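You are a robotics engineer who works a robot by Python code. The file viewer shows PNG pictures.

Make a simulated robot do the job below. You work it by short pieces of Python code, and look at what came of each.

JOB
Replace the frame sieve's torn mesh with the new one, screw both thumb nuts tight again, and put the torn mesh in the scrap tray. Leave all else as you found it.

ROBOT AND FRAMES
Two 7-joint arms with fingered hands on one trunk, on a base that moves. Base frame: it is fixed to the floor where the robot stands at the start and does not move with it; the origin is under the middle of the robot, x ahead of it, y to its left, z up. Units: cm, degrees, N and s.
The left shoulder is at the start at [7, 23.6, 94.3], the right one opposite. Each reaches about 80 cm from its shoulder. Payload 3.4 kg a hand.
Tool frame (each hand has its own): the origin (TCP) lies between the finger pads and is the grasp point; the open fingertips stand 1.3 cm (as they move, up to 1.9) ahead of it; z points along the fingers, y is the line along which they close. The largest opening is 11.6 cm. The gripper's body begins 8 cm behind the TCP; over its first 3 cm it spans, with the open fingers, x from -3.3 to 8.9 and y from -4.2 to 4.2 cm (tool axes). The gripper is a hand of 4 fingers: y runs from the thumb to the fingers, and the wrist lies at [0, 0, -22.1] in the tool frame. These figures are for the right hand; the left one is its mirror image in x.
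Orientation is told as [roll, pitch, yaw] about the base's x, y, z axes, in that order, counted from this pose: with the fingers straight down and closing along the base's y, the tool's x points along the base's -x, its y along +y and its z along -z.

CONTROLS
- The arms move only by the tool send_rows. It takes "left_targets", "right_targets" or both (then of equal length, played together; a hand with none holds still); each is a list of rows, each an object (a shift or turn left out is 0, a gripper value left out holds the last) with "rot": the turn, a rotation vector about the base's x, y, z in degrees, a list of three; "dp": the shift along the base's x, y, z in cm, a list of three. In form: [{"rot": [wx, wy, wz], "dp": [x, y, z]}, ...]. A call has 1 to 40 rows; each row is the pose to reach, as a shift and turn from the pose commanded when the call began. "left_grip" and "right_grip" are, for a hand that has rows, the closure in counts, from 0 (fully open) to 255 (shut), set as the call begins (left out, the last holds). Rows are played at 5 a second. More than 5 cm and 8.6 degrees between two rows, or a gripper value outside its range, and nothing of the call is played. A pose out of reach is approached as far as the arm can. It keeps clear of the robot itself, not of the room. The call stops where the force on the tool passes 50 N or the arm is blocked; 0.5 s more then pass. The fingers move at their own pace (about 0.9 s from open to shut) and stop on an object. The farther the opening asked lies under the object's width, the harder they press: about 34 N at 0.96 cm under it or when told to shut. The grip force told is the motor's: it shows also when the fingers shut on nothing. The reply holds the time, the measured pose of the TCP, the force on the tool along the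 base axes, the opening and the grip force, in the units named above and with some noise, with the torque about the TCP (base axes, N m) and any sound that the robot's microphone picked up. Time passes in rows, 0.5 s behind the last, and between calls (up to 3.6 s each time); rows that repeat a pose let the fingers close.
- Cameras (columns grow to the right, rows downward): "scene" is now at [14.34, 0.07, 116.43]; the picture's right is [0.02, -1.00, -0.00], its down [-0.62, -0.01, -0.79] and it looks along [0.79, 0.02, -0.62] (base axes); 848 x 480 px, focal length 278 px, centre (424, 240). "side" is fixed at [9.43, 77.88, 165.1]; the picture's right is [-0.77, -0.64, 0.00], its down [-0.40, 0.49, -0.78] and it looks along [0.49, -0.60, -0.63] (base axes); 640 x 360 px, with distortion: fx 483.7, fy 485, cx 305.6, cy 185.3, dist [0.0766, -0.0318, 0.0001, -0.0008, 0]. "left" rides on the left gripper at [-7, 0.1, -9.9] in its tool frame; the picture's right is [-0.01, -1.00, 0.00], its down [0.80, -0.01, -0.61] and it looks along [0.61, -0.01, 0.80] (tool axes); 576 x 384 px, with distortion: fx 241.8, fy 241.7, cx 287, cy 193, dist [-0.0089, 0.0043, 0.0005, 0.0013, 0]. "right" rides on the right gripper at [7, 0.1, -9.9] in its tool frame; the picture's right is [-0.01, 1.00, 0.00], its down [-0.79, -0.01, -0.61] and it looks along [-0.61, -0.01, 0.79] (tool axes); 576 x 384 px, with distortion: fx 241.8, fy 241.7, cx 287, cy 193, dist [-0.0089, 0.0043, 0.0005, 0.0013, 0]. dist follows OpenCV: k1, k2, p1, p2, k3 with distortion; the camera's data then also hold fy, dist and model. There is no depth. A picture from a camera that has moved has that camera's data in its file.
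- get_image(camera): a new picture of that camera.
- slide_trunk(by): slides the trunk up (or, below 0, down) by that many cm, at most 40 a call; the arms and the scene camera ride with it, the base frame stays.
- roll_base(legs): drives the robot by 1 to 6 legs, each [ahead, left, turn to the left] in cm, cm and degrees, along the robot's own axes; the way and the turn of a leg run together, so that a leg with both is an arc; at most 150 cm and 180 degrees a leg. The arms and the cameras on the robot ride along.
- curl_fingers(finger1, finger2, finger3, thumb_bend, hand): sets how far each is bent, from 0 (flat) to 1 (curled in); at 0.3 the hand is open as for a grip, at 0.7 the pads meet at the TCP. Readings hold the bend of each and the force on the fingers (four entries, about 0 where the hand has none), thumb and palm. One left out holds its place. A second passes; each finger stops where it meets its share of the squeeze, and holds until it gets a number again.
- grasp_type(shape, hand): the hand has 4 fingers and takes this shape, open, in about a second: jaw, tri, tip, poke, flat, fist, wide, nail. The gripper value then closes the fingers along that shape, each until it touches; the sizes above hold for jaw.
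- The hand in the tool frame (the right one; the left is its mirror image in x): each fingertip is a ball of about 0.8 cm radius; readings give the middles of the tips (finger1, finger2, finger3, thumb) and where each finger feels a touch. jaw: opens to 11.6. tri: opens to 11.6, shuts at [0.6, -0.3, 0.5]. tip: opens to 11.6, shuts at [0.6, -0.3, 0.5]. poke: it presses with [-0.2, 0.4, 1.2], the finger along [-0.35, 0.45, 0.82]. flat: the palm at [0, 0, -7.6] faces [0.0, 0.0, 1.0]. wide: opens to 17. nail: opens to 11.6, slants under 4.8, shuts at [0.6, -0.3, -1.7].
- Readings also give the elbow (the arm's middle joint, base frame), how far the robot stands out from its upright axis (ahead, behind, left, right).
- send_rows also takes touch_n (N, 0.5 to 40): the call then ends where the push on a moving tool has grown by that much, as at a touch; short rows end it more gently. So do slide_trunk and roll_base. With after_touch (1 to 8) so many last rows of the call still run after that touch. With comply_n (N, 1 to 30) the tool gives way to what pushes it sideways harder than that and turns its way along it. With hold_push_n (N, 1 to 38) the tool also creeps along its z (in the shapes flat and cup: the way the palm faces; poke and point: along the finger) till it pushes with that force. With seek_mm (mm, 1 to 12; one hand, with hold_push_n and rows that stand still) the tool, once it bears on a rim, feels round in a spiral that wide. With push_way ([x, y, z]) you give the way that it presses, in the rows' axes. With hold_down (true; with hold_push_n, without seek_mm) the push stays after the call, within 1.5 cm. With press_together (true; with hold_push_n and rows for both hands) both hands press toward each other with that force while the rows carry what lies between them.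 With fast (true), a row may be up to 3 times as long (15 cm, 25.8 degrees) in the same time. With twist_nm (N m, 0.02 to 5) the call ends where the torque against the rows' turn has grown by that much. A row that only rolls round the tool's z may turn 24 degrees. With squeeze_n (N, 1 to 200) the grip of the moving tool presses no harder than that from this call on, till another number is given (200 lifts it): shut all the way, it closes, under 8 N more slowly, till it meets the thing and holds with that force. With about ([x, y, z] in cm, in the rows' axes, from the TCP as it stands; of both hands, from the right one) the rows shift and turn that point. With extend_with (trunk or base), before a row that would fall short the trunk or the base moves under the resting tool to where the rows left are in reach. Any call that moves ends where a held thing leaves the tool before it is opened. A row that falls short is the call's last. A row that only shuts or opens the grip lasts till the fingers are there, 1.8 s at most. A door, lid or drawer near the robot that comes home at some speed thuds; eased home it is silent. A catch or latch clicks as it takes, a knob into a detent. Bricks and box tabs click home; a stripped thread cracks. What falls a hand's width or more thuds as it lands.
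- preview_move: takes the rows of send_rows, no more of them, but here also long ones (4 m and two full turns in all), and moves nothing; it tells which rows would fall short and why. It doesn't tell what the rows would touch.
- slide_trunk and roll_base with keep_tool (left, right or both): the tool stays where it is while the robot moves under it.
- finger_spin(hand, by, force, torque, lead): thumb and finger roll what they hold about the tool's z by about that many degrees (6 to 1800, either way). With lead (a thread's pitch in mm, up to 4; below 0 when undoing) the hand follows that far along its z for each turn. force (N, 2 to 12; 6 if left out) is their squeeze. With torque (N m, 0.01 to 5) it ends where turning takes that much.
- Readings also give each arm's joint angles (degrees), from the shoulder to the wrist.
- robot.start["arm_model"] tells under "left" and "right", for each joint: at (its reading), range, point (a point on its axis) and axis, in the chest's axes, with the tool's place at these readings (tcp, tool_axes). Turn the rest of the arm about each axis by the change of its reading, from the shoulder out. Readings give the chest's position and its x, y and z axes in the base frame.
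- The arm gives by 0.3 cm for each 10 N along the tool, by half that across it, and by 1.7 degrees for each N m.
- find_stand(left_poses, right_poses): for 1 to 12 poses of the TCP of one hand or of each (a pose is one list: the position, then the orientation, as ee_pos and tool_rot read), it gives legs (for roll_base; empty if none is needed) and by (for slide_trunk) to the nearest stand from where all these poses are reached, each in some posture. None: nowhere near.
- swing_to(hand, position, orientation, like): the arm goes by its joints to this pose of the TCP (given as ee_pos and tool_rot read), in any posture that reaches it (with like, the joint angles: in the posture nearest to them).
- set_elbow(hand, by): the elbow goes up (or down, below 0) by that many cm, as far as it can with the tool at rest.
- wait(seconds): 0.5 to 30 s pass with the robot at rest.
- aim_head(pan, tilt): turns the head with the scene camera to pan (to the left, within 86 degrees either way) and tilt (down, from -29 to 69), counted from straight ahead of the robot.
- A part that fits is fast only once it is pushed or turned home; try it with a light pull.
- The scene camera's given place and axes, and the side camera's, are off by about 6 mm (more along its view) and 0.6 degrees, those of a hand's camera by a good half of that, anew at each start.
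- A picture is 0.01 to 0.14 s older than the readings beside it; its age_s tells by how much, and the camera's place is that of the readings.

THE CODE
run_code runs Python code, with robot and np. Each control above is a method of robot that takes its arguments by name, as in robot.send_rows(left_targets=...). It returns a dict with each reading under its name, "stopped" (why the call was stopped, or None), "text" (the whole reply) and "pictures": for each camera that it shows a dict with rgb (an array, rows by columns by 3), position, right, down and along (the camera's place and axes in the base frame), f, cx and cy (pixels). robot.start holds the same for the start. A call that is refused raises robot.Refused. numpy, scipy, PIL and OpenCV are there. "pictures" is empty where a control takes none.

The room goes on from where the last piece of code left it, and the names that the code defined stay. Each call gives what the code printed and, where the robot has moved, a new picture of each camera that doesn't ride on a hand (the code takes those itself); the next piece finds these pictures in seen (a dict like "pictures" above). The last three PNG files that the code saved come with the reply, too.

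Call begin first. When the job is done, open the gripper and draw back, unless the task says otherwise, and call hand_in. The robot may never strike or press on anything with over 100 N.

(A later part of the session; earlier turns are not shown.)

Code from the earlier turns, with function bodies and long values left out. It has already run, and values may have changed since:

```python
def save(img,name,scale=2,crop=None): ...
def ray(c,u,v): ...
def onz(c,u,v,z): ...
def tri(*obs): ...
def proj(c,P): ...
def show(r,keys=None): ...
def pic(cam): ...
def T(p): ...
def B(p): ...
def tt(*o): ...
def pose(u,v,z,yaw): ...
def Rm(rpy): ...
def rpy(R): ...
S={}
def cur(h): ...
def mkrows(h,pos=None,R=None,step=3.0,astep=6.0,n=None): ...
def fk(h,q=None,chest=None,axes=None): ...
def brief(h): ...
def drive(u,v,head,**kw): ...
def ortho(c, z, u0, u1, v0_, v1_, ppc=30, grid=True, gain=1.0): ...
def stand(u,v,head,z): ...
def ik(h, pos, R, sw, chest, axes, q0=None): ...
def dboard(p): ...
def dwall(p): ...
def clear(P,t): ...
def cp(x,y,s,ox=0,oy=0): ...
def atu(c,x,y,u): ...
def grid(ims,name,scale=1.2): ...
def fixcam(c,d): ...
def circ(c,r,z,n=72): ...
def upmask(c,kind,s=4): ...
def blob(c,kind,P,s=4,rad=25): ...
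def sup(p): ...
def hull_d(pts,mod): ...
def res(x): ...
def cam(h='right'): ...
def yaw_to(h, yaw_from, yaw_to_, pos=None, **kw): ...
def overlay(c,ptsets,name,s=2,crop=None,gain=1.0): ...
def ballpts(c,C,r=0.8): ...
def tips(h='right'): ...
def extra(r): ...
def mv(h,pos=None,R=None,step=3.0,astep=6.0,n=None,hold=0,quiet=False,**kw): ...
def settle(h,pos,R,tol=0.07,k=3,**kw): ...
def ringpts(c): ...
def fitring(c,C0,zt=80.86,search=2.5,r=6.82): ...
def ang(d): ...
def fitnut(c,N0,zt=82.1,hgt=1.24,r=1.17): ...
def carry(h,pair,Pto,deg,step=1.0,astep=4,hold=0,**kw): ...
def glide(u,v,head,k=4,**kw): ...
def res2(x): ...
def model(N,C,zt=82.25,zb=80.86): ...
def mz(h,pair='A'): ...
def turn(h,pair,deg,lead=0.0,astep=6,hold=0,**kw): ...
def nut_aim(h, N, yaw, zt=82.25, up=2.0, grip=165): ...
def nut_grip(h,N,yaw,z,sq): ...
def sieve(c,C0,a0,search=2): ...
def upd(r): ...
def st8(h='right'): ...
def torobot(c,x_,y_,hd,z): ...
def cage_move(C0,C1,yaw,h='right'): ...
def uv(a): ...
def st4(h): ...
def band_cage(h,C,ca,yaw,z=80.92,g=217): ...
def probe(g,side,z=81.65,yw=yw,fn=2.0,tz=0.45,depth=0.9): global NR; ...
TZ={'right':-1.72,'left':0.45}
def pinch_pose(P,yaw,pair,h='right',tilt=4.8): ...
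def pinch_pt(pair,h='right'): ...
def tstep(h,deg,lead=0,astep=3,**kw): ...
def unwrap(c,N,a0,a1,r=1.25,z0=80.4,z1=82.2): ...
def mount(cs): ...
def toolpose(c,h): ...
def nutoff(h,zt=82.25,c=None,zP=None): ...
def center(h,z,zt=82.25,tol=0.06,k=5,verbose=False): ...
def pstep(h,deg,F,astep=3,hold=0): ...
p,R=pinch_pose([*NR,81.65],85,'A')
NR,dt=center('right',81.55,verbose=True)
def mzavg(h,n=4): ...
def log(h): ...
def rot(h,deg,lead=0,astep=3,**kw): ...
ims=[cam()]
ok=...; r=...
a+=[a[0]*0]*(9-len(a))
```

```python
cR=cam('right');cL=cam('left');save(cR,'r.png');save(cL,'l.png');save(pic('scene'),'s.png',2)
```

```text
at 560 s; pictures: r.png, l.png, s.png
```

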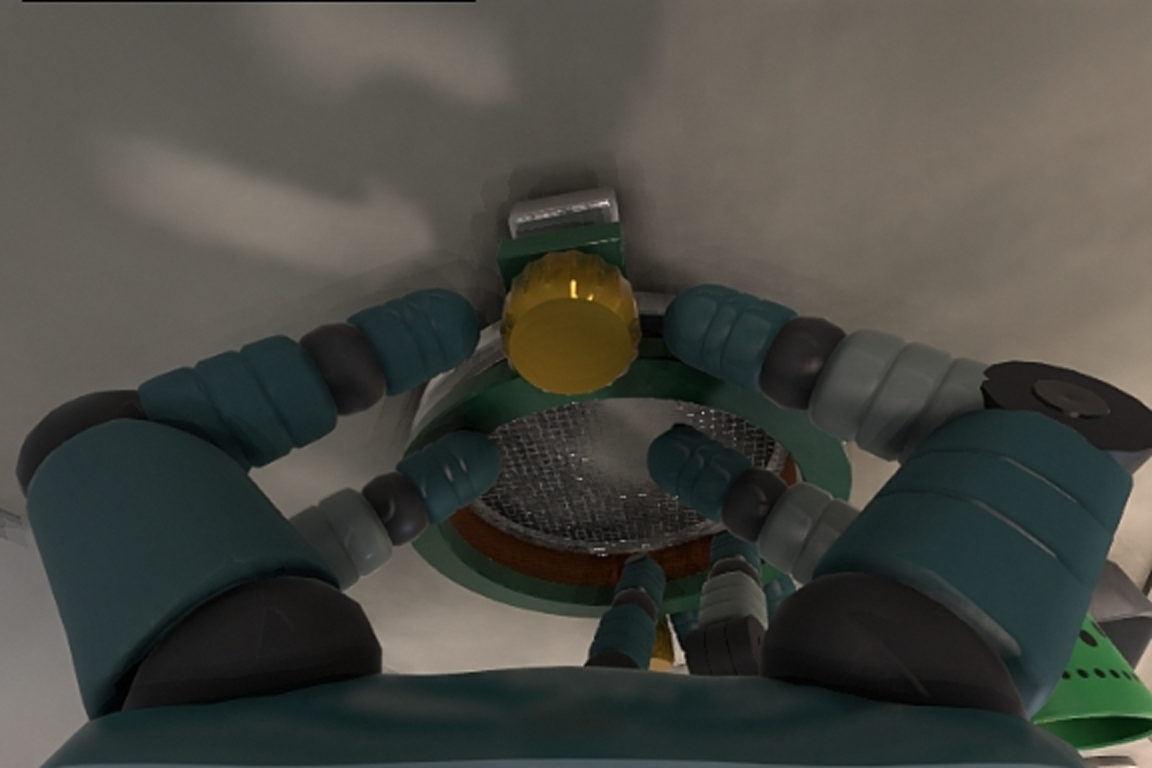

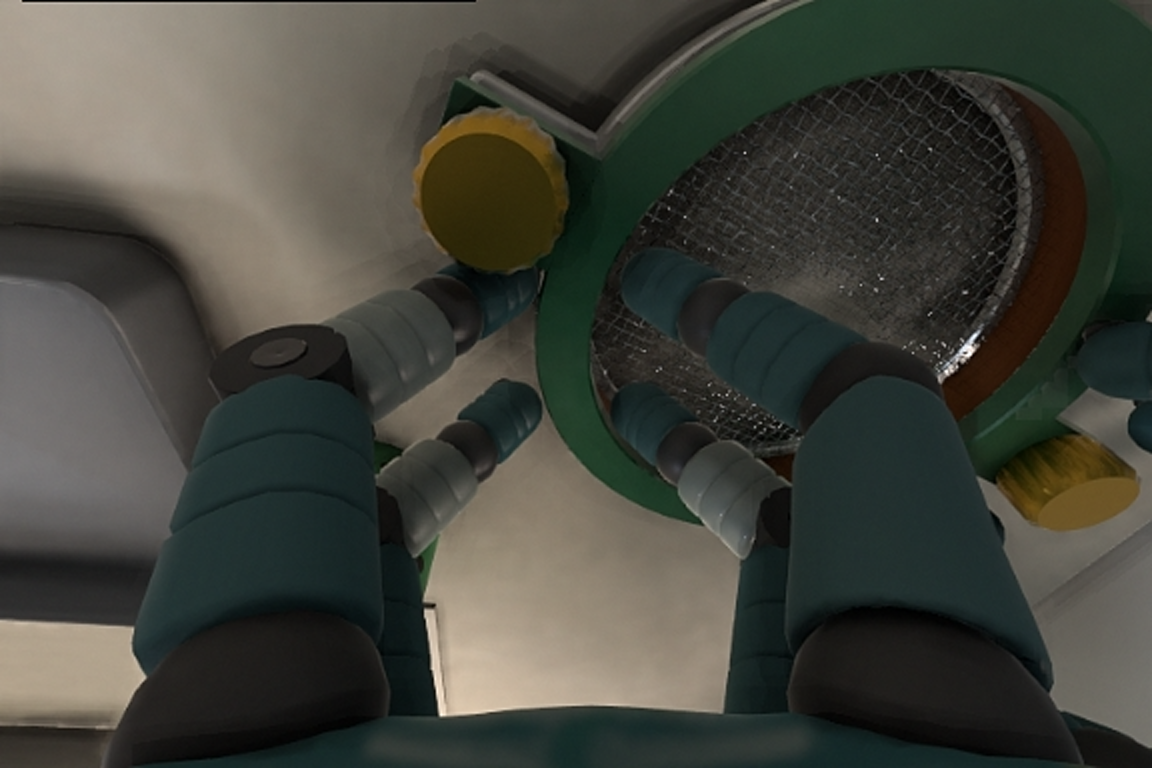

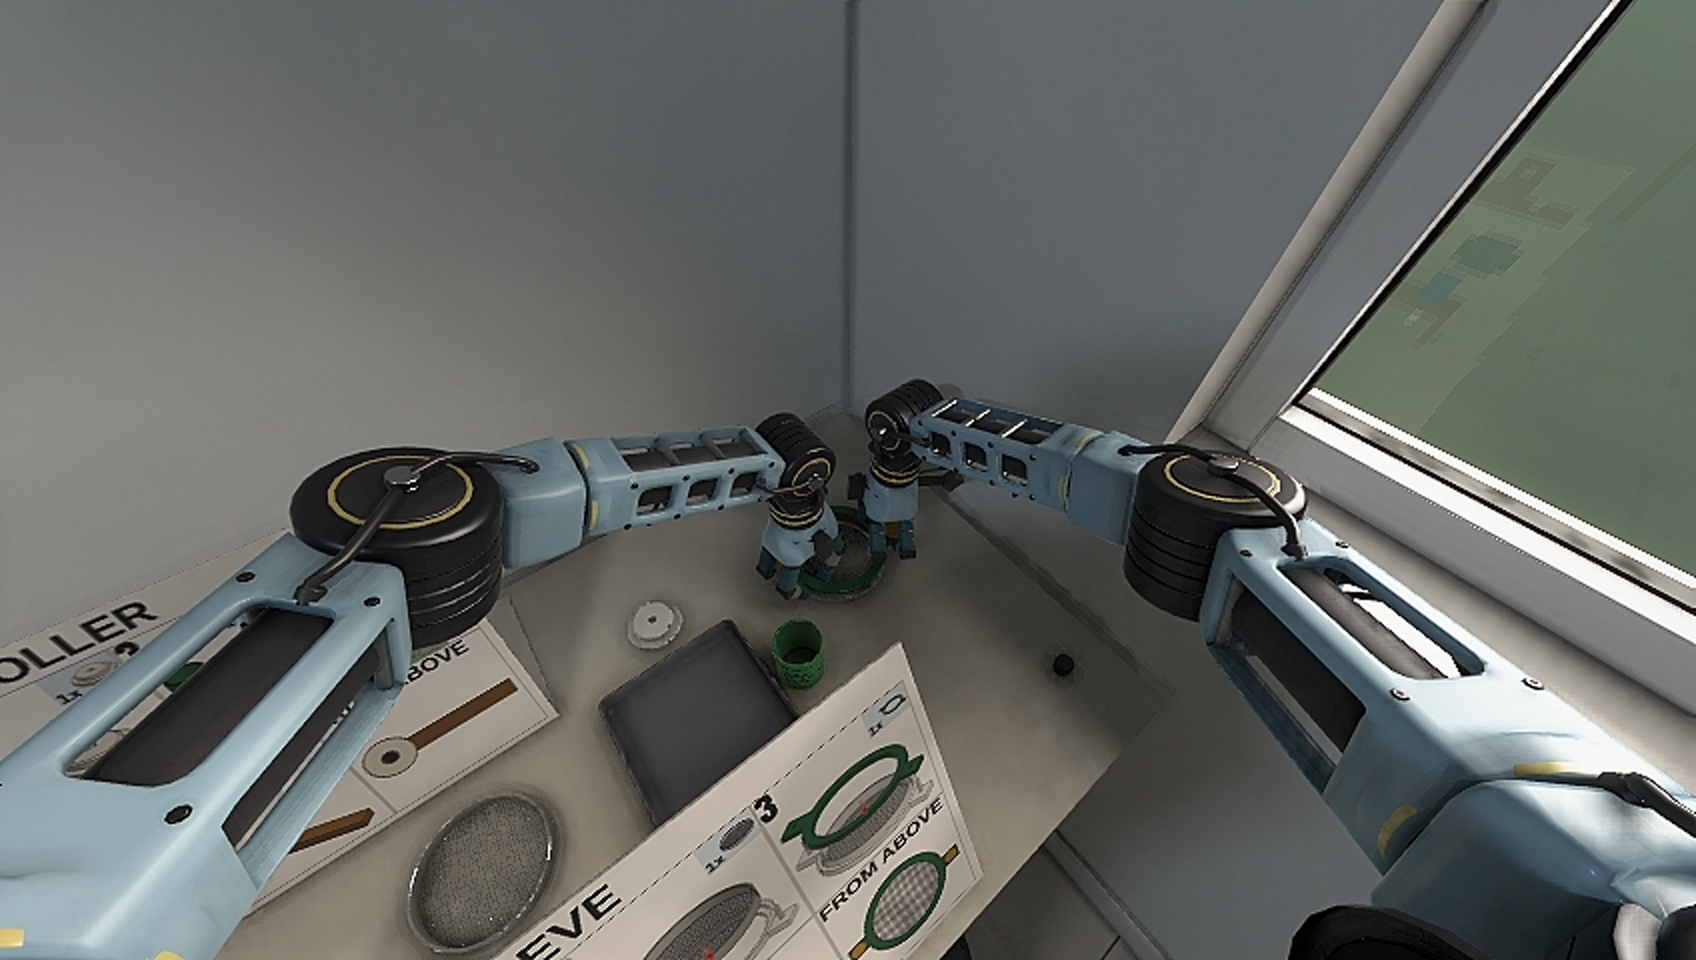

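```python
print(nutoff('right'),nutoff.z)
st4('right');st4('left')
print(S['right_bend'],S['left_bend'])
print(robot.start.keys())
print(robot.start['text'][:3000])
```

```text
(array([36.5 , 10.35]), array([0.01, 0.01]), array([-0.01, -0.  ])) 81.65443888636999
   right tcp [37.39 12.09 79.91] w 3.66 gf 0.0 tips [[2.51, -1.72], [2.43, -1.63], [-2.5, -1.67], [-2.61, -1.6]] ff [0.1, 0.1, 0.2, 0.1, 0.0, 0.0] F [0.5, 0.0, 0.3] touch None
   left tcp [38.42 23.88 80.84] w 1.8 gf 0.0 tips [[1.74, 0.51], [1.68, 0.46], [-1.69, 0.33], [-1.71, 0.53]] ff [0.0, 0.1, 0.0, 0.0, 0.0, 0.0] F [-0.7, -0.5, -0.2] touch None
[0.61, 0.61, 0.61, 0.48] [0.64, 0.64, 0.64, 0.64]
dict_keys(['stopped', 'text', 'clock', 'left_ee_pos', 'left_tool_rot', 'left_ft_force', 'left_wrist_torque', 'left_width', 'left_finger_force', 'left_shape', 'left_bend', 'left_finger forces', 'left_fingertips', 'left_joint angles', 'left_elbow', 'right_ee_pos', 'right_tool_rot', 'right_ft_force', 'right_wrist_torque', 'right_width', 'right_finger_force', 'right_shape', 'right_bend', 'right_finger forces', 'right_fingertips', 'right_joint angles', 'right_elbow', 'trunk travel left (down, up)', 'robot x, y, heading', 'stands out', 'chest position', 'chest axes', 'head pan, tilt', 'pictures', 'arm_model'])
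clock: 0.0
left_ee_pos: [34.35, 5.59, 101.66]
left_tool_rot: [0.1, 0.1, 0.0]
left_ft_force: [0.5, -0.3, 0.0]
left_wrist_torque: [0.01, 0.01, -0.04]
left_width: 11.6
left_finger_force: 0.2
left_shape: jaw
left_bend: [0.3, 0.3, 0.3, 0.3]
left_finger forces: [0.0, 0.0, 0.1, 0.1, 0.0, 0.1]
left_fingertips: [[-1.91, 6.64, 0.53], [1.99, 6.63, 0.48], [1.87, -6.62, 0.5], [-1.86, -6.6, 0.56]]
left_joint angles: [123.5, 23.4, -73.1, 93.0, -54.3, 115.2, -7.4]
left_elbow: [28.65, 31.93, 109.67]
right_ee_pos: [35.24, -33.06, 95.24]
right_tool_rot: [0.1, 0.1, 0.0]
right_ft_force: [0.2, -0.2, 0.1]
right_wrist_torque: [-0.02, 0.0, 0.0]
right_width: 11.59
right_finger_force: 0.0
right_shape: jaw
right_bend: [0.3, 0.3, 0.3, 0.3]
right_finger forces: [0.1, 0.1, 0.1, 0.0, 0.0, 0.0]
right_fingertips: [[1.92, 6.56, 0.5], [-1.96, 6.62, 0.43], [-1.86, -6.59, 0.55], [1.89, -6.61, 0.51]]
right_joint angles: [151.4, 72.1, -114.8, 110.5, -60.3, 115.3, 131.2]
right_elbow: [13.25, -48.85, 103.23]
trunk travel left (down, up): [-45.0, 49.0]
robot x, y, heading: [0.09, -0.03, 0.0]
stands out: [43.9, 26.3, 38.7, 55.9]
chest position: [0.17, -0.09, 94.34]
chest axes: [[1.0, 0.0, -0.0021], [0.0, 1.0, 0.001], [0.0021, -0.001, 1.0]]
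head pan, tilt: [1.2, 38.0]
at 560 s; pictures: none, as the robot has not moved
```

```python
h='right'
c0=cam(h);P0=T(pinch_pt('A'));print(P0)
upd(robot.send_rows(right_targets=[{'dp':[0,0,-0.12]}]*2))
r=upd(robot.finger_spin(hand='right',by=-12,force=8));print(r['text'])
st4('right');print(T(pinch_pt('A')))
c1=cam(h);print(nutoff(h,c=c1))
a=np.hstack([c0['rgb'][80:260,190:390],c1['rgb'][80:260,190:390]]);save(np.clip(a*1.5,0,255).astype(np.uint8),'a.png',4)
```

```text
[36.38 10.32 81.49]
clock: 570.1
left_ee_pos: [80.72, -6.71, 80.89]
left_tool_rot: [-0.2, 0.3, 31.4]
left_ft_force: [0.2, 0.5, 1.2]
left_mean force: [-0.08, -0.26, 1.51]
left_wrist_torque: [-0.05, 0.02, 0.01]
left_width: 1.83
left_finger_force: 0.1
left_shape: jaw
left_bend: [0.64, 0.64, 0.64, 0.64]
left_finger forces: [0.0, 0.1, 1.2, 0.0, 0.0, 0.0]
left_fingertips: [[-1.89, 1.61, 0.39], [1.91, 1.68, 0.46], [1.94, -1.61, 0.5], [-1.79, -1.71, 0.53]]
left_touch: [-, -, [2.29, -1.79, 1.42], -]
left_joint angles: [77.9, 4.5, -110.5, 60.0, -90.0, 65.3, 7.3]
left_elbow: [66.28, 17.21, 115.9]
right_ee_pos: [84.94, -17.96, 81.3]
right_tool_rot: [-7.4, -3.2, 95.4]
right_ft_force: [1.0, -0.3, 1.5]
right_mean force: [0.92, 0.4, 2.23]
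right_wrist_torque: [-0.09, -0.49, 0.02]
right_width: 0.19
right_finger_force: 0.0
right_shape: nail
right_bend: [0.73, 0.75, 0.75, 0.48]
right_finger forces: [0.1, 0.0, 0.0, 0.1, 0.1, 0.0]
right_fingertips: [[1.85, 1.12, -1.86], [-1.9, 0.84, -1.48], [-1.89, -0.81, -1.66], [1.89, -1.21, -1.47]]
right_joint angles: [71.6, 18.7, -96.8, 62.1, -101.7, 62.9, 33.4]
right_elbow: [57.74, -34.63, 113.94]
trunk travel left (down, up): [-73.2, 20.8]
robot x, y, heading: [29.82, -0.79, -8.1]
stands out: [63.6, 26.3, 30.5, 36.6]
chest position: [30.37, -0.5, 122.6]
chest axes: [[0.9897, -0.1428, -0.0032], [0.1428, 0.9897, 0.0002], [0.0032, -0.0006, 1.0]]
head pan, tilt: [-4.9, 50.1]
stops so far: 1, the hardest at 58 N
fingers rolled: -11.0
strokes: 1
stopped: the grip shut on nothing
   right tcp [37.49 11.91 81.3 ] w 0.19 gf 0.0 tips [[1.12, -1.86], [0.84, -1.48], [-0.81, -1.66], [-1.21, -1.47]] ff [0.1, 0.0, 0.0, 0.1, 0.1, 0.0] F [1.0, -0.3, 1.5] touch None
[36.61 10.11 82.93]
(array([36.33, 10.56]), array([-0.45,  0.47]), array([-0.29,  0.58]))
at 570 s; pictures: scene, side, a.png
```

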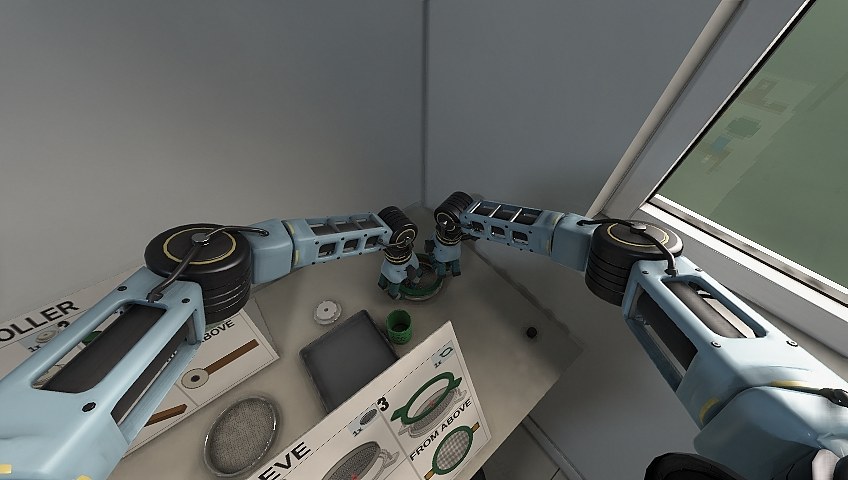

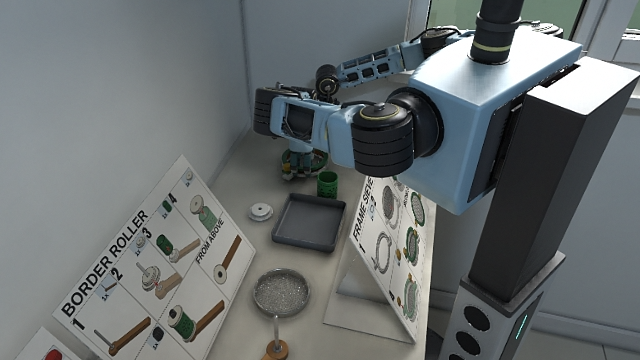

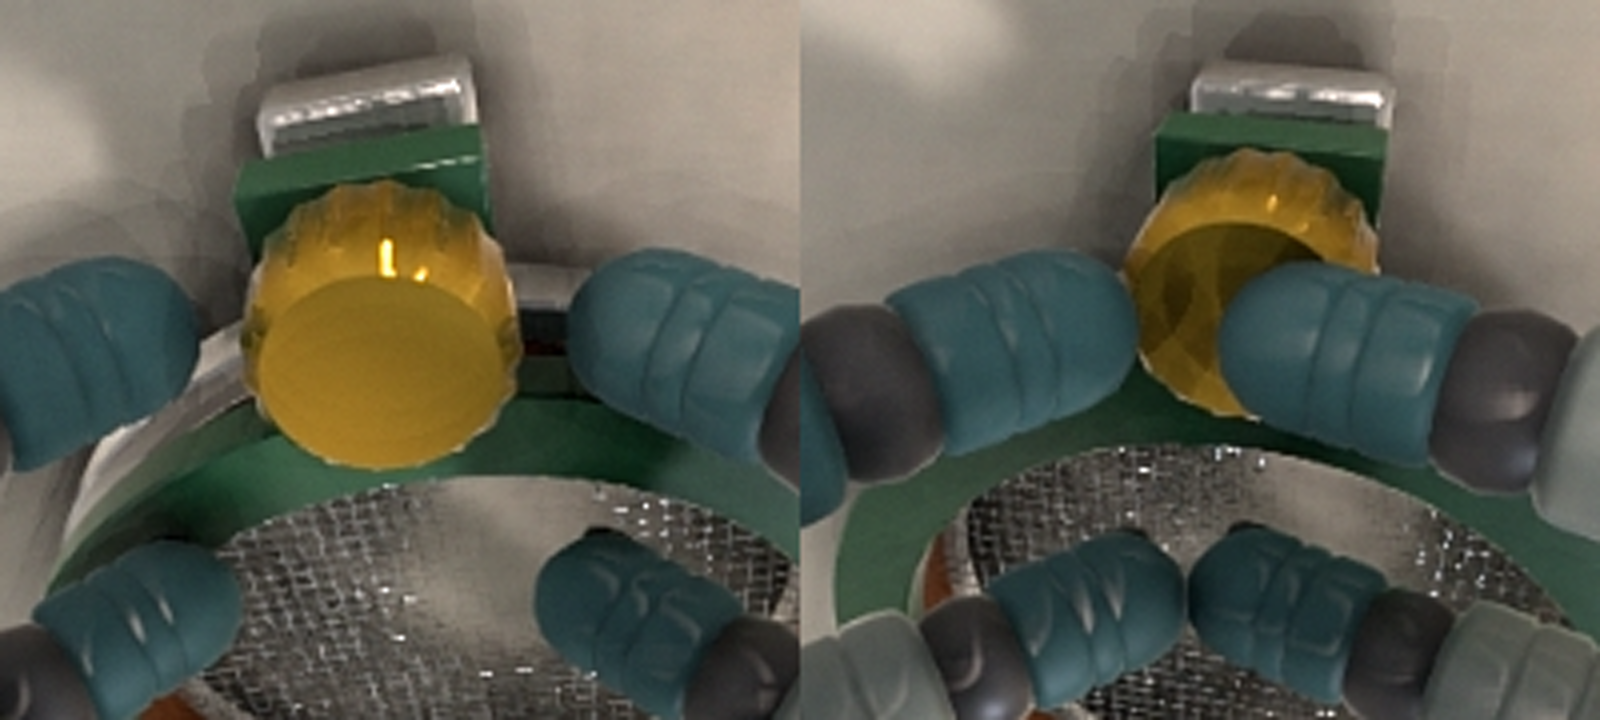

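```python
r=upd(robot.wait(seconds=0.5));brief('right');brief('left');st4('right');st4('left')
cR=cam('right');cL=cam('left');save(cR,'r.png');save(cL,'l.png');save(pic('scene'),'s.png',5,crop=(340,170,520,320))
```

```text
right stop: None | T [37.55 11.86 81.4 ] B [85.02, -17.98, 81.4] rot [-7.8, -3.0, 95.3] F [0.4, -1.1, 4.1] M [-0.08, -0.63, -0.01] w 0.02 ff 7.3
   q [71.7, 19.0, -96.8, 62.5, -101.9, 62.7, 33.6] sh [-11.83  27.45 122.55] el [  5.94   8.38 113.81] wr [ 34.36  12.04 103.39] t 570.6
left stop: None | T [38.42 23.95 80.97] B [80.7, -6.66, 80.97] rot [-0.2, 0.2, 31.4] F [0.4, 0.5, 1.5] M [-0.01, 0.03, -0.01] w 1.82 ff 0.0
   q [77.9, 4.4, -110.5, 59.9, -90.0, 65.3, 7.2] sh [ 14.02  66.95 122.52] el [ 36.01  51.87 115.76] wr [ 38.41  24.2  103.19] t 570.6
   right tcp [37.55 11.86 81.4 ] w 0.02 gf 7.3 tips [[1.21, -1.7], [0.84, -1.48], [-0.71, -1.52], [-0.96, -1.35]] ff [0.0, 0.0, 0.0, 0.0, 0.1, 0.1] F [0.4, -1.1, 4.1] touch None
   left tcp [38.42 23.95 80.97] w 1.82 gf 0.0 tips [[1.61, 0.39], [1.68, 0.46], [-1.69, 0.49], [-1.71, 0.53]] ff [0.1, 0.1, 1.7, 0.1, 0.0, 0.0] F [0.4, 0.5, 1.5] touch [None, None, [2.29, -1.76, 1.34], None]
at 571 s; pictures: scene, side, r.png, l.png, s.png
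```

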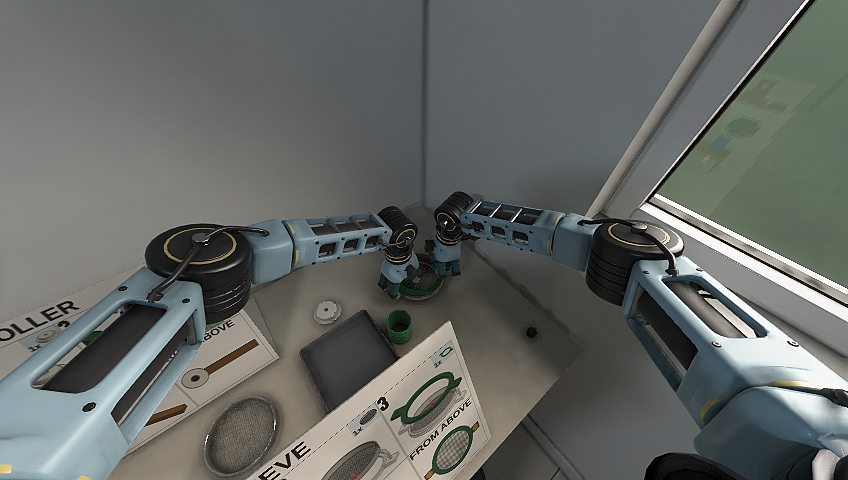

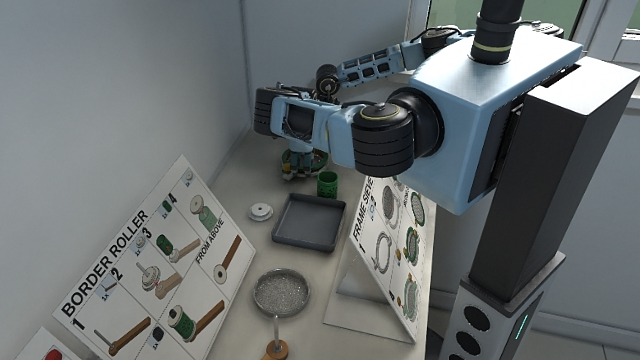

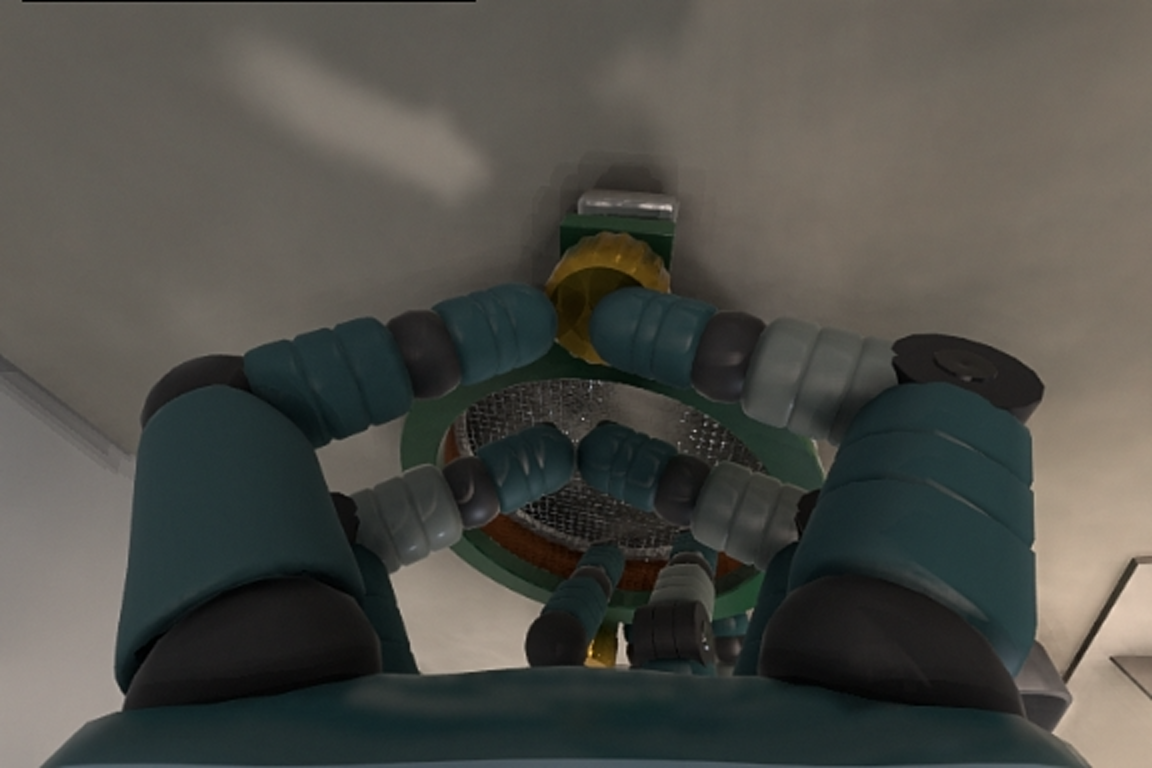

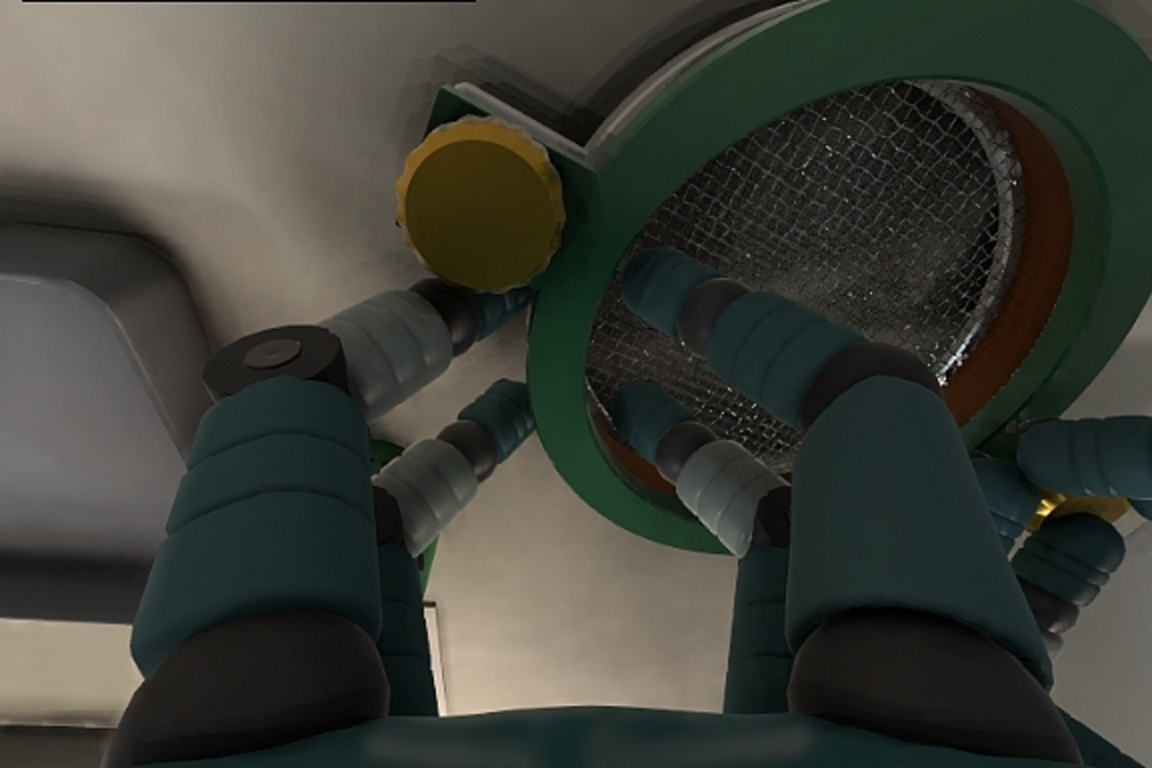

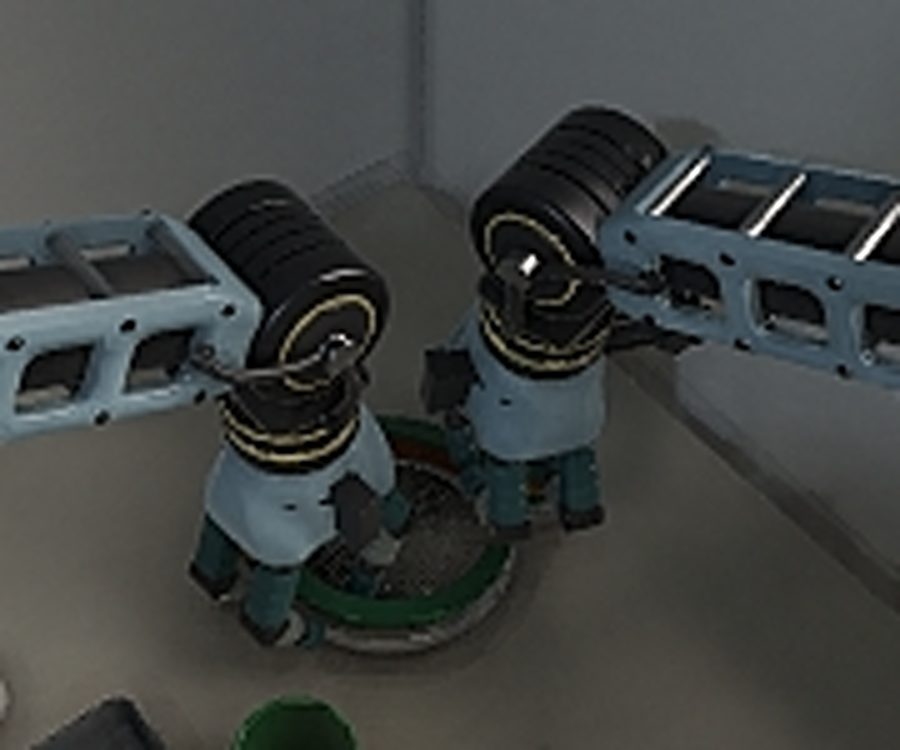

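```python
for i in range(5):
    r=upd(robot.wait(seconds=0.5));print(T(S['right_ee_pos']),S['right_tool_rot'],S['right_ft_force'],S.get('right_mean force'),S['right_wrist_torque'],S['right_fingertips'],S['right_finger forces'],S['right_finger_force'],S.get('right_touch'))
```

```text
[37.57 11.98 81.27] [-7.4, -3.1, 95.4] [0.5, -0.2, 1.9] [-0.22, -0.48, 2.56] [-0.11, -0.48, 0.0] [[1.93, 1.02, -1.77], [-1.9, 0.84, -1.48], [-1.85, -0.69, -1.57], [1.93, -1.04, -1.73]] [0.0, 0.1, 0.0, 0.0, 0.0, 0.0] 10.3 None
[37.57 12.   81.25] [-7.8, -3.1, 95.3] [1.1, -0.5, 1.9] [0.44, -0.23, 2.71] [-0.11, -0.43, -0.05] [[1.93, 1.02, -1.77], [-1.9, 0.84, -1.48], [-1.85, -0.69, -1.57], [1.93, -1.04, -1.73]] [0.1, 0.0, 0.0, 0.1, 0.0, 0.0] 10.7 None
[37.57 12.01 81.25] [-7.7, -3.1, 95.3] [1.1, -0.2, 2.3] [0.58, -0.25, 1.89] [-0.11, -0.43, -0.02] [[1.93, 1.02, -1.77], [-1.9, 0.84, -1.48], [-1.85, -0.69, -1.57], [1.93, -1.04, -1.73]] [0.1, 0.0, 0.0, 0.1, 0.1, 0.0] 10.0 None
[37.57 12.02 81.24] [-7.7, -3.1, 95.3] [0.3, -0.8, 2.7] [1.04, -0.19, 2.05] [-0.09, -0.5, -0.01] [[1.93, 1.02, -1.77], [-1.9, 0.84, -1.48], [-1.85, -0.69, -1.57], [1.93, -1.04, -1.73]] [0.1, 0.0, 0.1, 0.0, 0.1, 0.0] 10.1 None
[37.57 12.01 81.24] [-7.7, -3.1, 95.3] [1.3, -0.7, 3.3] [0.83, -0.05, 2.14] [-0.1, -0.4, -0.02] [[1.93, 1.02, -1.77], [-1.9, 0.84, -1.48], [-1.85, -0.69, -1.57], [1.93, -1.04, -1.73]] [0.1, 0.0, 0.0, 0.0, 0.0, 0.0] 10.3 None
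at 573 s; pictures: scene, side
```

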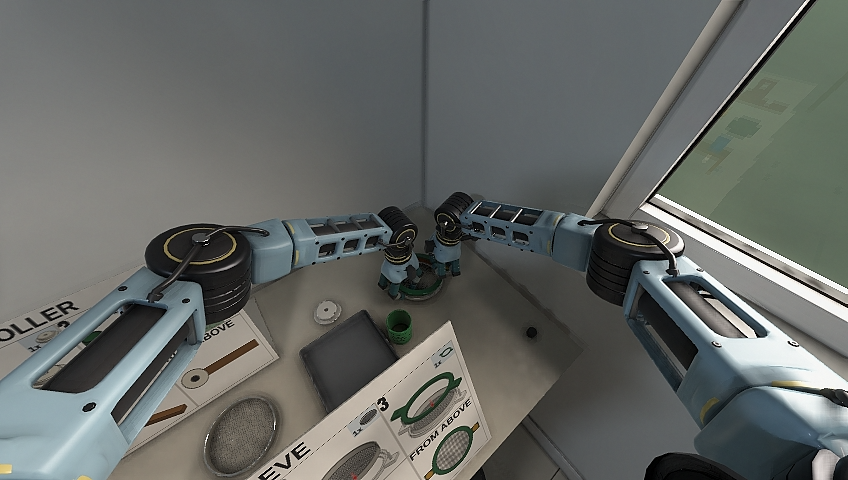

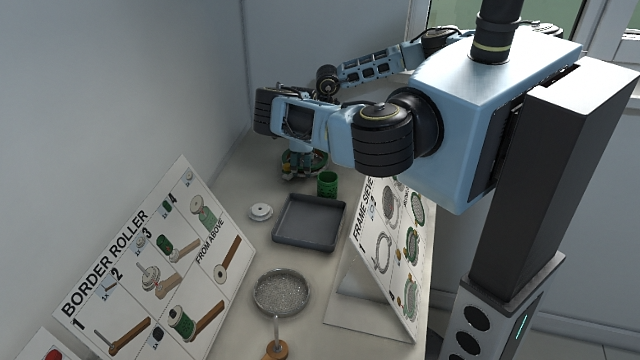

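```python
def pr(h='right'): print(T(S[h+'_ee_pos']),S[h+'_tool_rot'],'F',S[h+'_ft_force'],'M',S[h+'_wrist_torque'],'tips',S[h+'_fingertips'][0],S[h+'_fingertips'][3],'ff',S[h+'_finger forces'],S[h+'_finger_force'],S.get(h+'_touch'),S['stopped'])
for i in range(4):
    r=upd(robot.send_rows(right_targets=[{'dp':[0,0,0.25]}]*2));pr()
brief('right')
```

```text
[37.62 12.04 81.48] [-7.6, -3.1, 95.3] F [1.6, 2.1, -1.6] M [-0.14, -0.41, -0.06] tips [1.93, 1.02, -1.77] [1.9, -0.96, -1.72] ff [0.1, 0.1, 0.1, 0.1, 0.0, 0.0] 10.0 None None
[37.59 11.97 81.58] [-7.5, -3.0, 95.3] F [0.5, 1.5, -3.5] M [-0.27, -0.34, -0.08] tips [1.93, 1.02, -1.77] [1.9, -0.96, -1.72] ff [0.0, 0.1, 0.1, 0.0, 0.0, 0.0] 10.3 None None
[37.65 12.11 81.81] [-7.5, -2.9, 95.3] F [0.0, 1.7, -4.3] M [-0.17, -0.39, -0.06] tips [1.93, 1.02, -1.77] [1.9, -0.96, -1.72] ff [0.1, 0.0, 0.1, 0.0, 0.0, 0.0] 9.8 None None
[37.56 12.04 82.02] [-7.5, -2.9, 95.3] F [0.8, 2.8, -5.3] M [-0.21, -0.43, -0.02] tips [1.93, 1.02, -1.77] [1.9, -0.96, -1.72] ff [0.1, 0.0, 0.1, 0.1, 0.0, 0.0] 9.9 None None
right stop: None | T [37.56 12.04 82.02] B [84.95, -17.82, 82.02] rot [-7.5, -2.9, 95.3] F [0.8, 2.8, -5.3] M [-0.21, -0.43, -0.02] w 0.0 ff 9.9
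   q [72.5, 19.7, -96.7, 64.1, -102.1, 63.6, 34.6] sh [-11.9   27.3  122.63] el [  5.74   7.94 114.24] wr [ 34.23  12.01 104.18] t 576.0
at 576 s; pictures: scene, side
```

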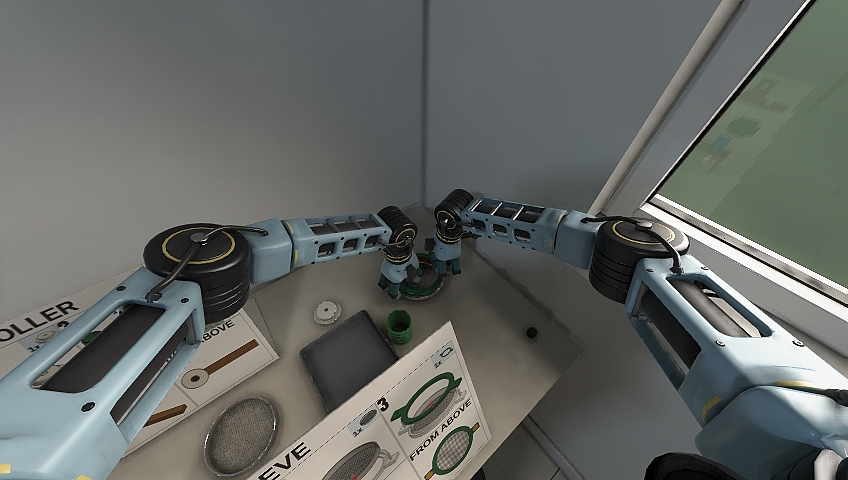

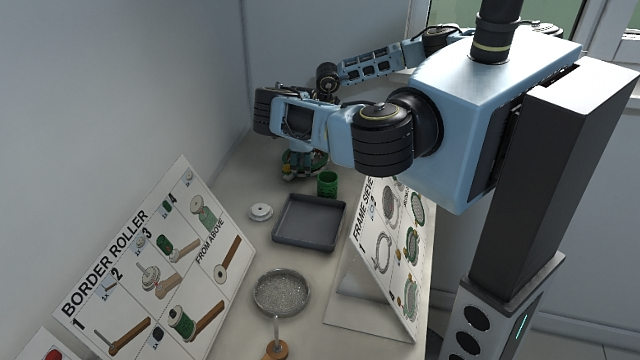

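```python
cR=cam('right');cL=cam('left')
a=np.hstack([cR['rgb'][60:260,190:390],cL['rgb'][150:350,376:576]]);save(np.clip(a*1.6,0,255).astype(np.uint8),'a.png',4)
r=upd(robot.send_rows(right_targets=[{'dp':[0,0,-0.3]},{'dp':[0,0,-0.6]},{'dp':[0,0,-0.6]}]));pr()
r=upd(robot.send_rows(right_targets=[{}]*4,right_grip=225));pr()
cR=cam('right');cL=cam('left')
a=np.hstack([cR['rgb'][60:260,190:390],cL['rgb'][150:350,376:576]]);save(np.clip(a*1.6,0,255).astype(np.uint8),'b.png',4)
```

```text
[37.64 11.95 81.62] [-7.6, -3.0, 95.3] F [-0.5, -0.7, -0.3] M [-0.14, -0.42, -0.02] tips [1.93, 1.02, -1.77] [1.9, -0.96, -1.72] ff [0.1, 0.0, 0.0, 0.1, 0.1, 0.0] 10.2 None None
[37.64 12.01 81.59] [-7.5, -2.9, 95.3] F [0.6, 0.0, -2.8] M [-0.23, -0.35, 0.07] tips [1.89, 1.04, -1.91] [1.91, -1.53, -1.82] ff [0.0, 0.1, 0.0, 0.0, 0.0, 0.0] 0.0 None None
at 579 s; pictures: scene, side, a.png, b.png
```

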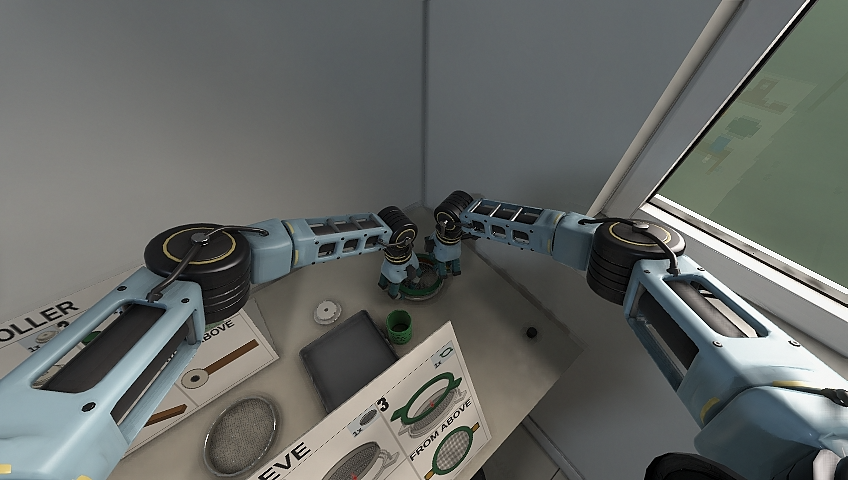

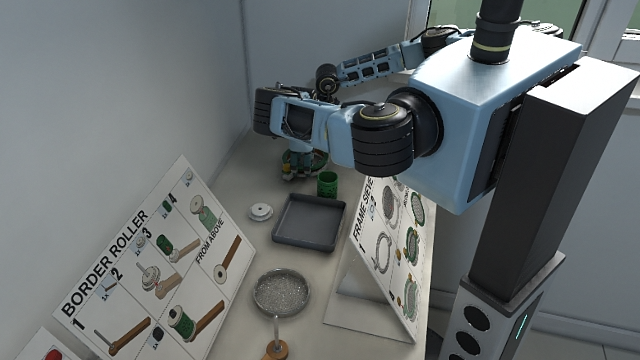

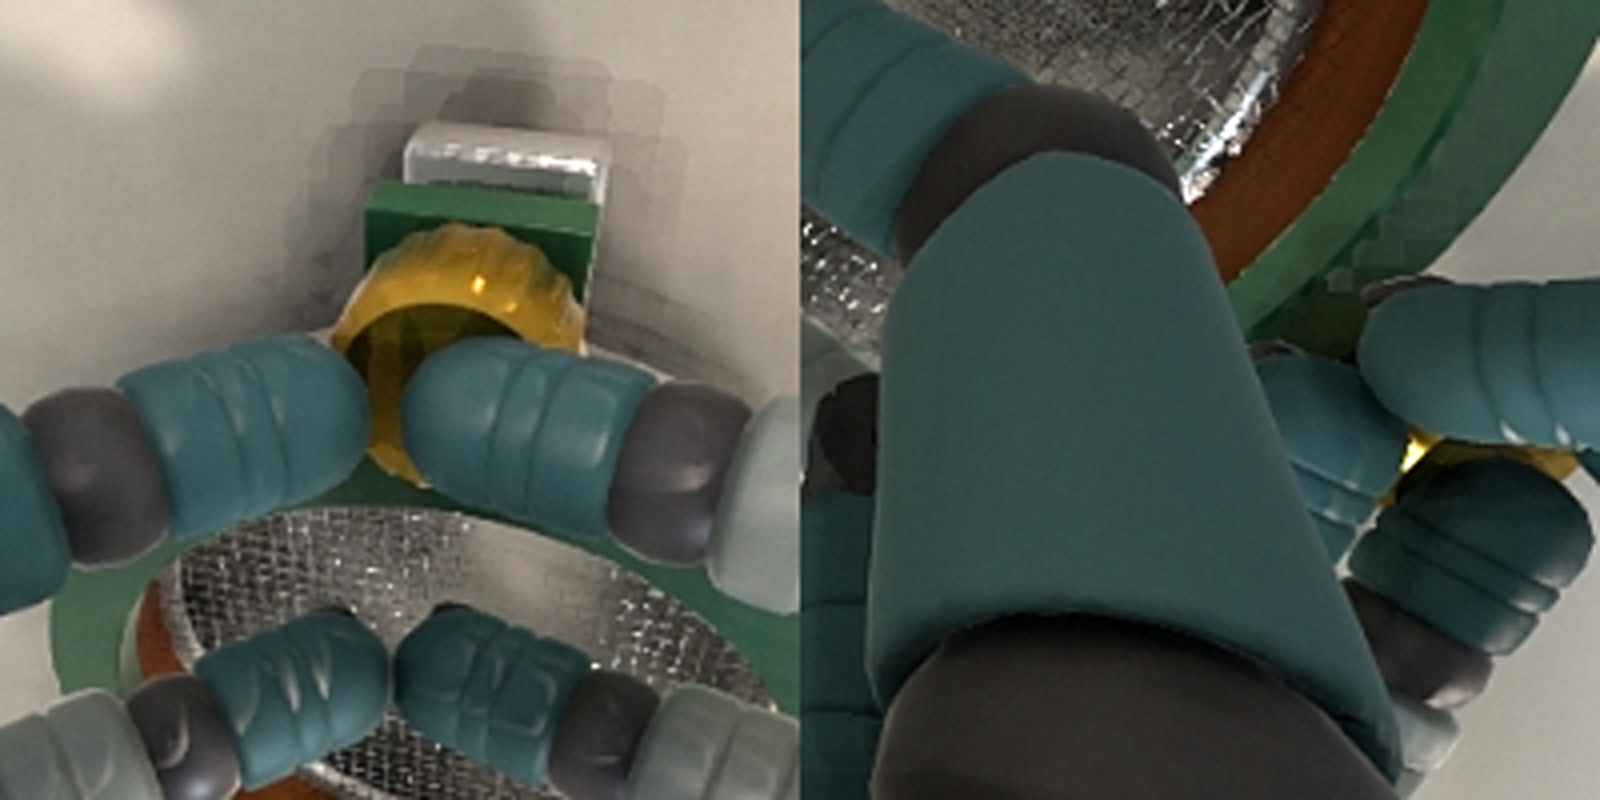

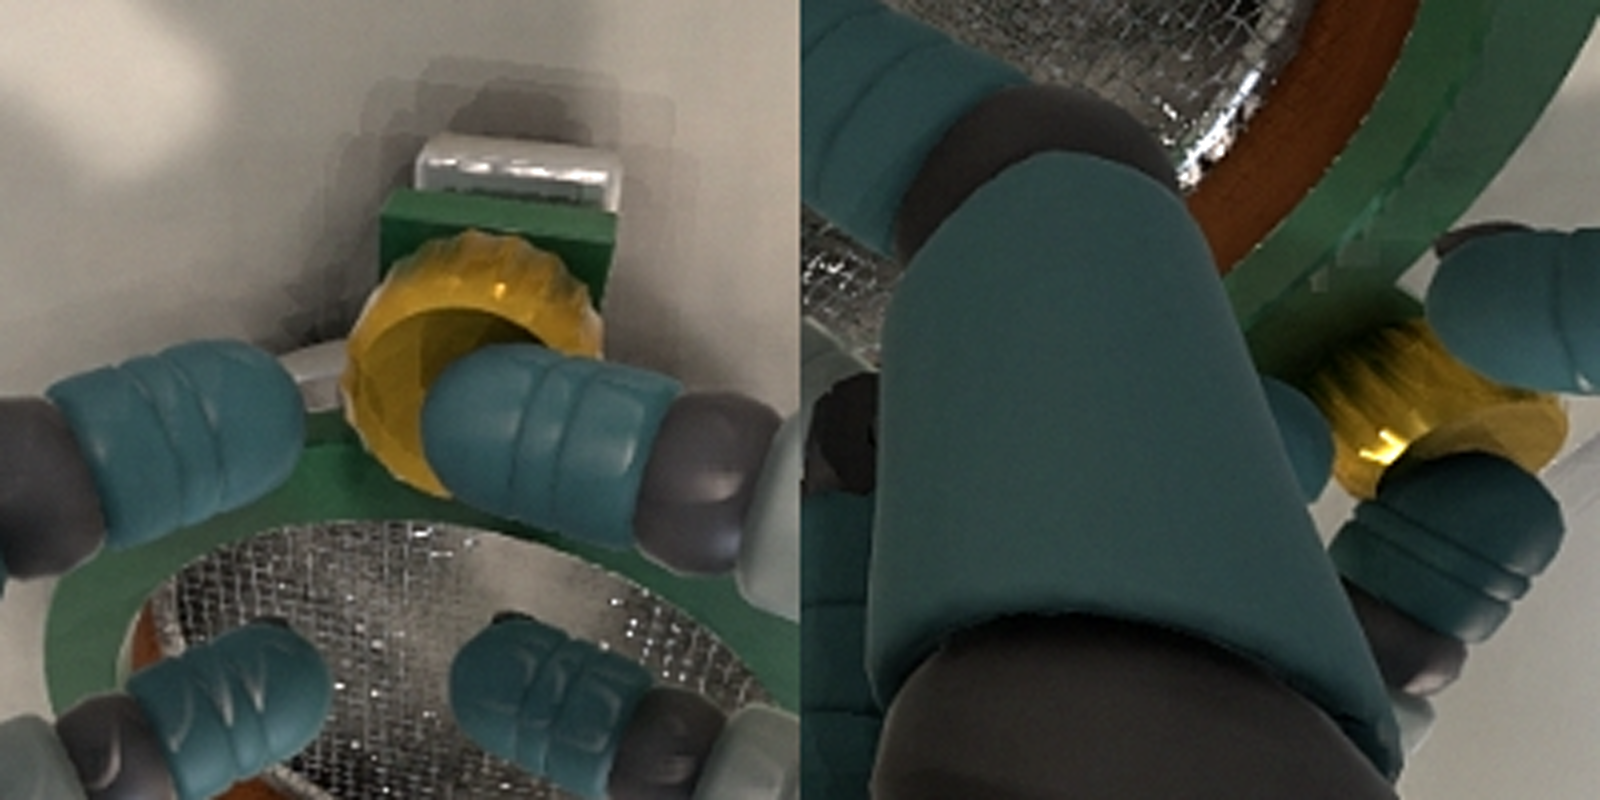

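```python
for g in [210,195,180]:
    r=upd(robot.send_rows(right_targets=[{}]*4,right_grip=g));pr();print('    left',S['left_ft_force'],S['left_finger forces'])
    if S['right_fingertips'][0][1]>abs(S['right_fingertips'][3][1])-0.25: break
cR=cam('right');cL=cam('left')
a=np.hstack([cR['rgb'][60:260,190:390],cL['rgb'][150:350,376:576]]);save(np.clip(a*1.6,0,255).astype(np.uint8),'b.png',4)
```

```text
[37.69 12.06 81.6 ] [-7.6, -2.9, 95.4] F [0.8, 0.0, -3.0] M [-0.15, -0.39, 0.02] tips [1.86, 1.32, -2.12] [1.95, -1.78, -1.83] ff [0.0, 0.1, 0.0, 0.1, 0.0, 0.1] 0.1 None None
    left [-0.2, -0.3, 2.8] [0.0, 0.1, 2.5, 0.1, 0.1, 0.0]
[37.69 12.05 81.6 ] [-7.8, -3.0, 95.4] F [0.9, -0.3, -2.9] M [-0.15, -0.44, 0.06] tips [1.91, 1.5, -2.08] [1.9, -2.17, -1.75] ff [0.0, 0.0, 0.0, 0.1, 0.0, 0.0] 0.0 None None
    left [0.0, 0.9, 2.6] [0.0, 0.1, 2.9, 0.1, 0.0, 0.0]
[37.7  12.06 81.61] [-7.9, -3.0, 95.4] F [0.9, -0.1, -1.8] M [-0.13, -0.5, 0.04] tips [1.89, 1.66, -2.07] [1.87, -2.49, -1.73] ff [0.0, 0.0, 0.0, 0.1, 0.0, 0.1] 0.0 None None
    left [-1.8, 1.2, 3.3] [0.1, 0.1, 3.1, 0.0, 0.0, 0.0]
at 582 s; pictures: scene, side, b.png
```

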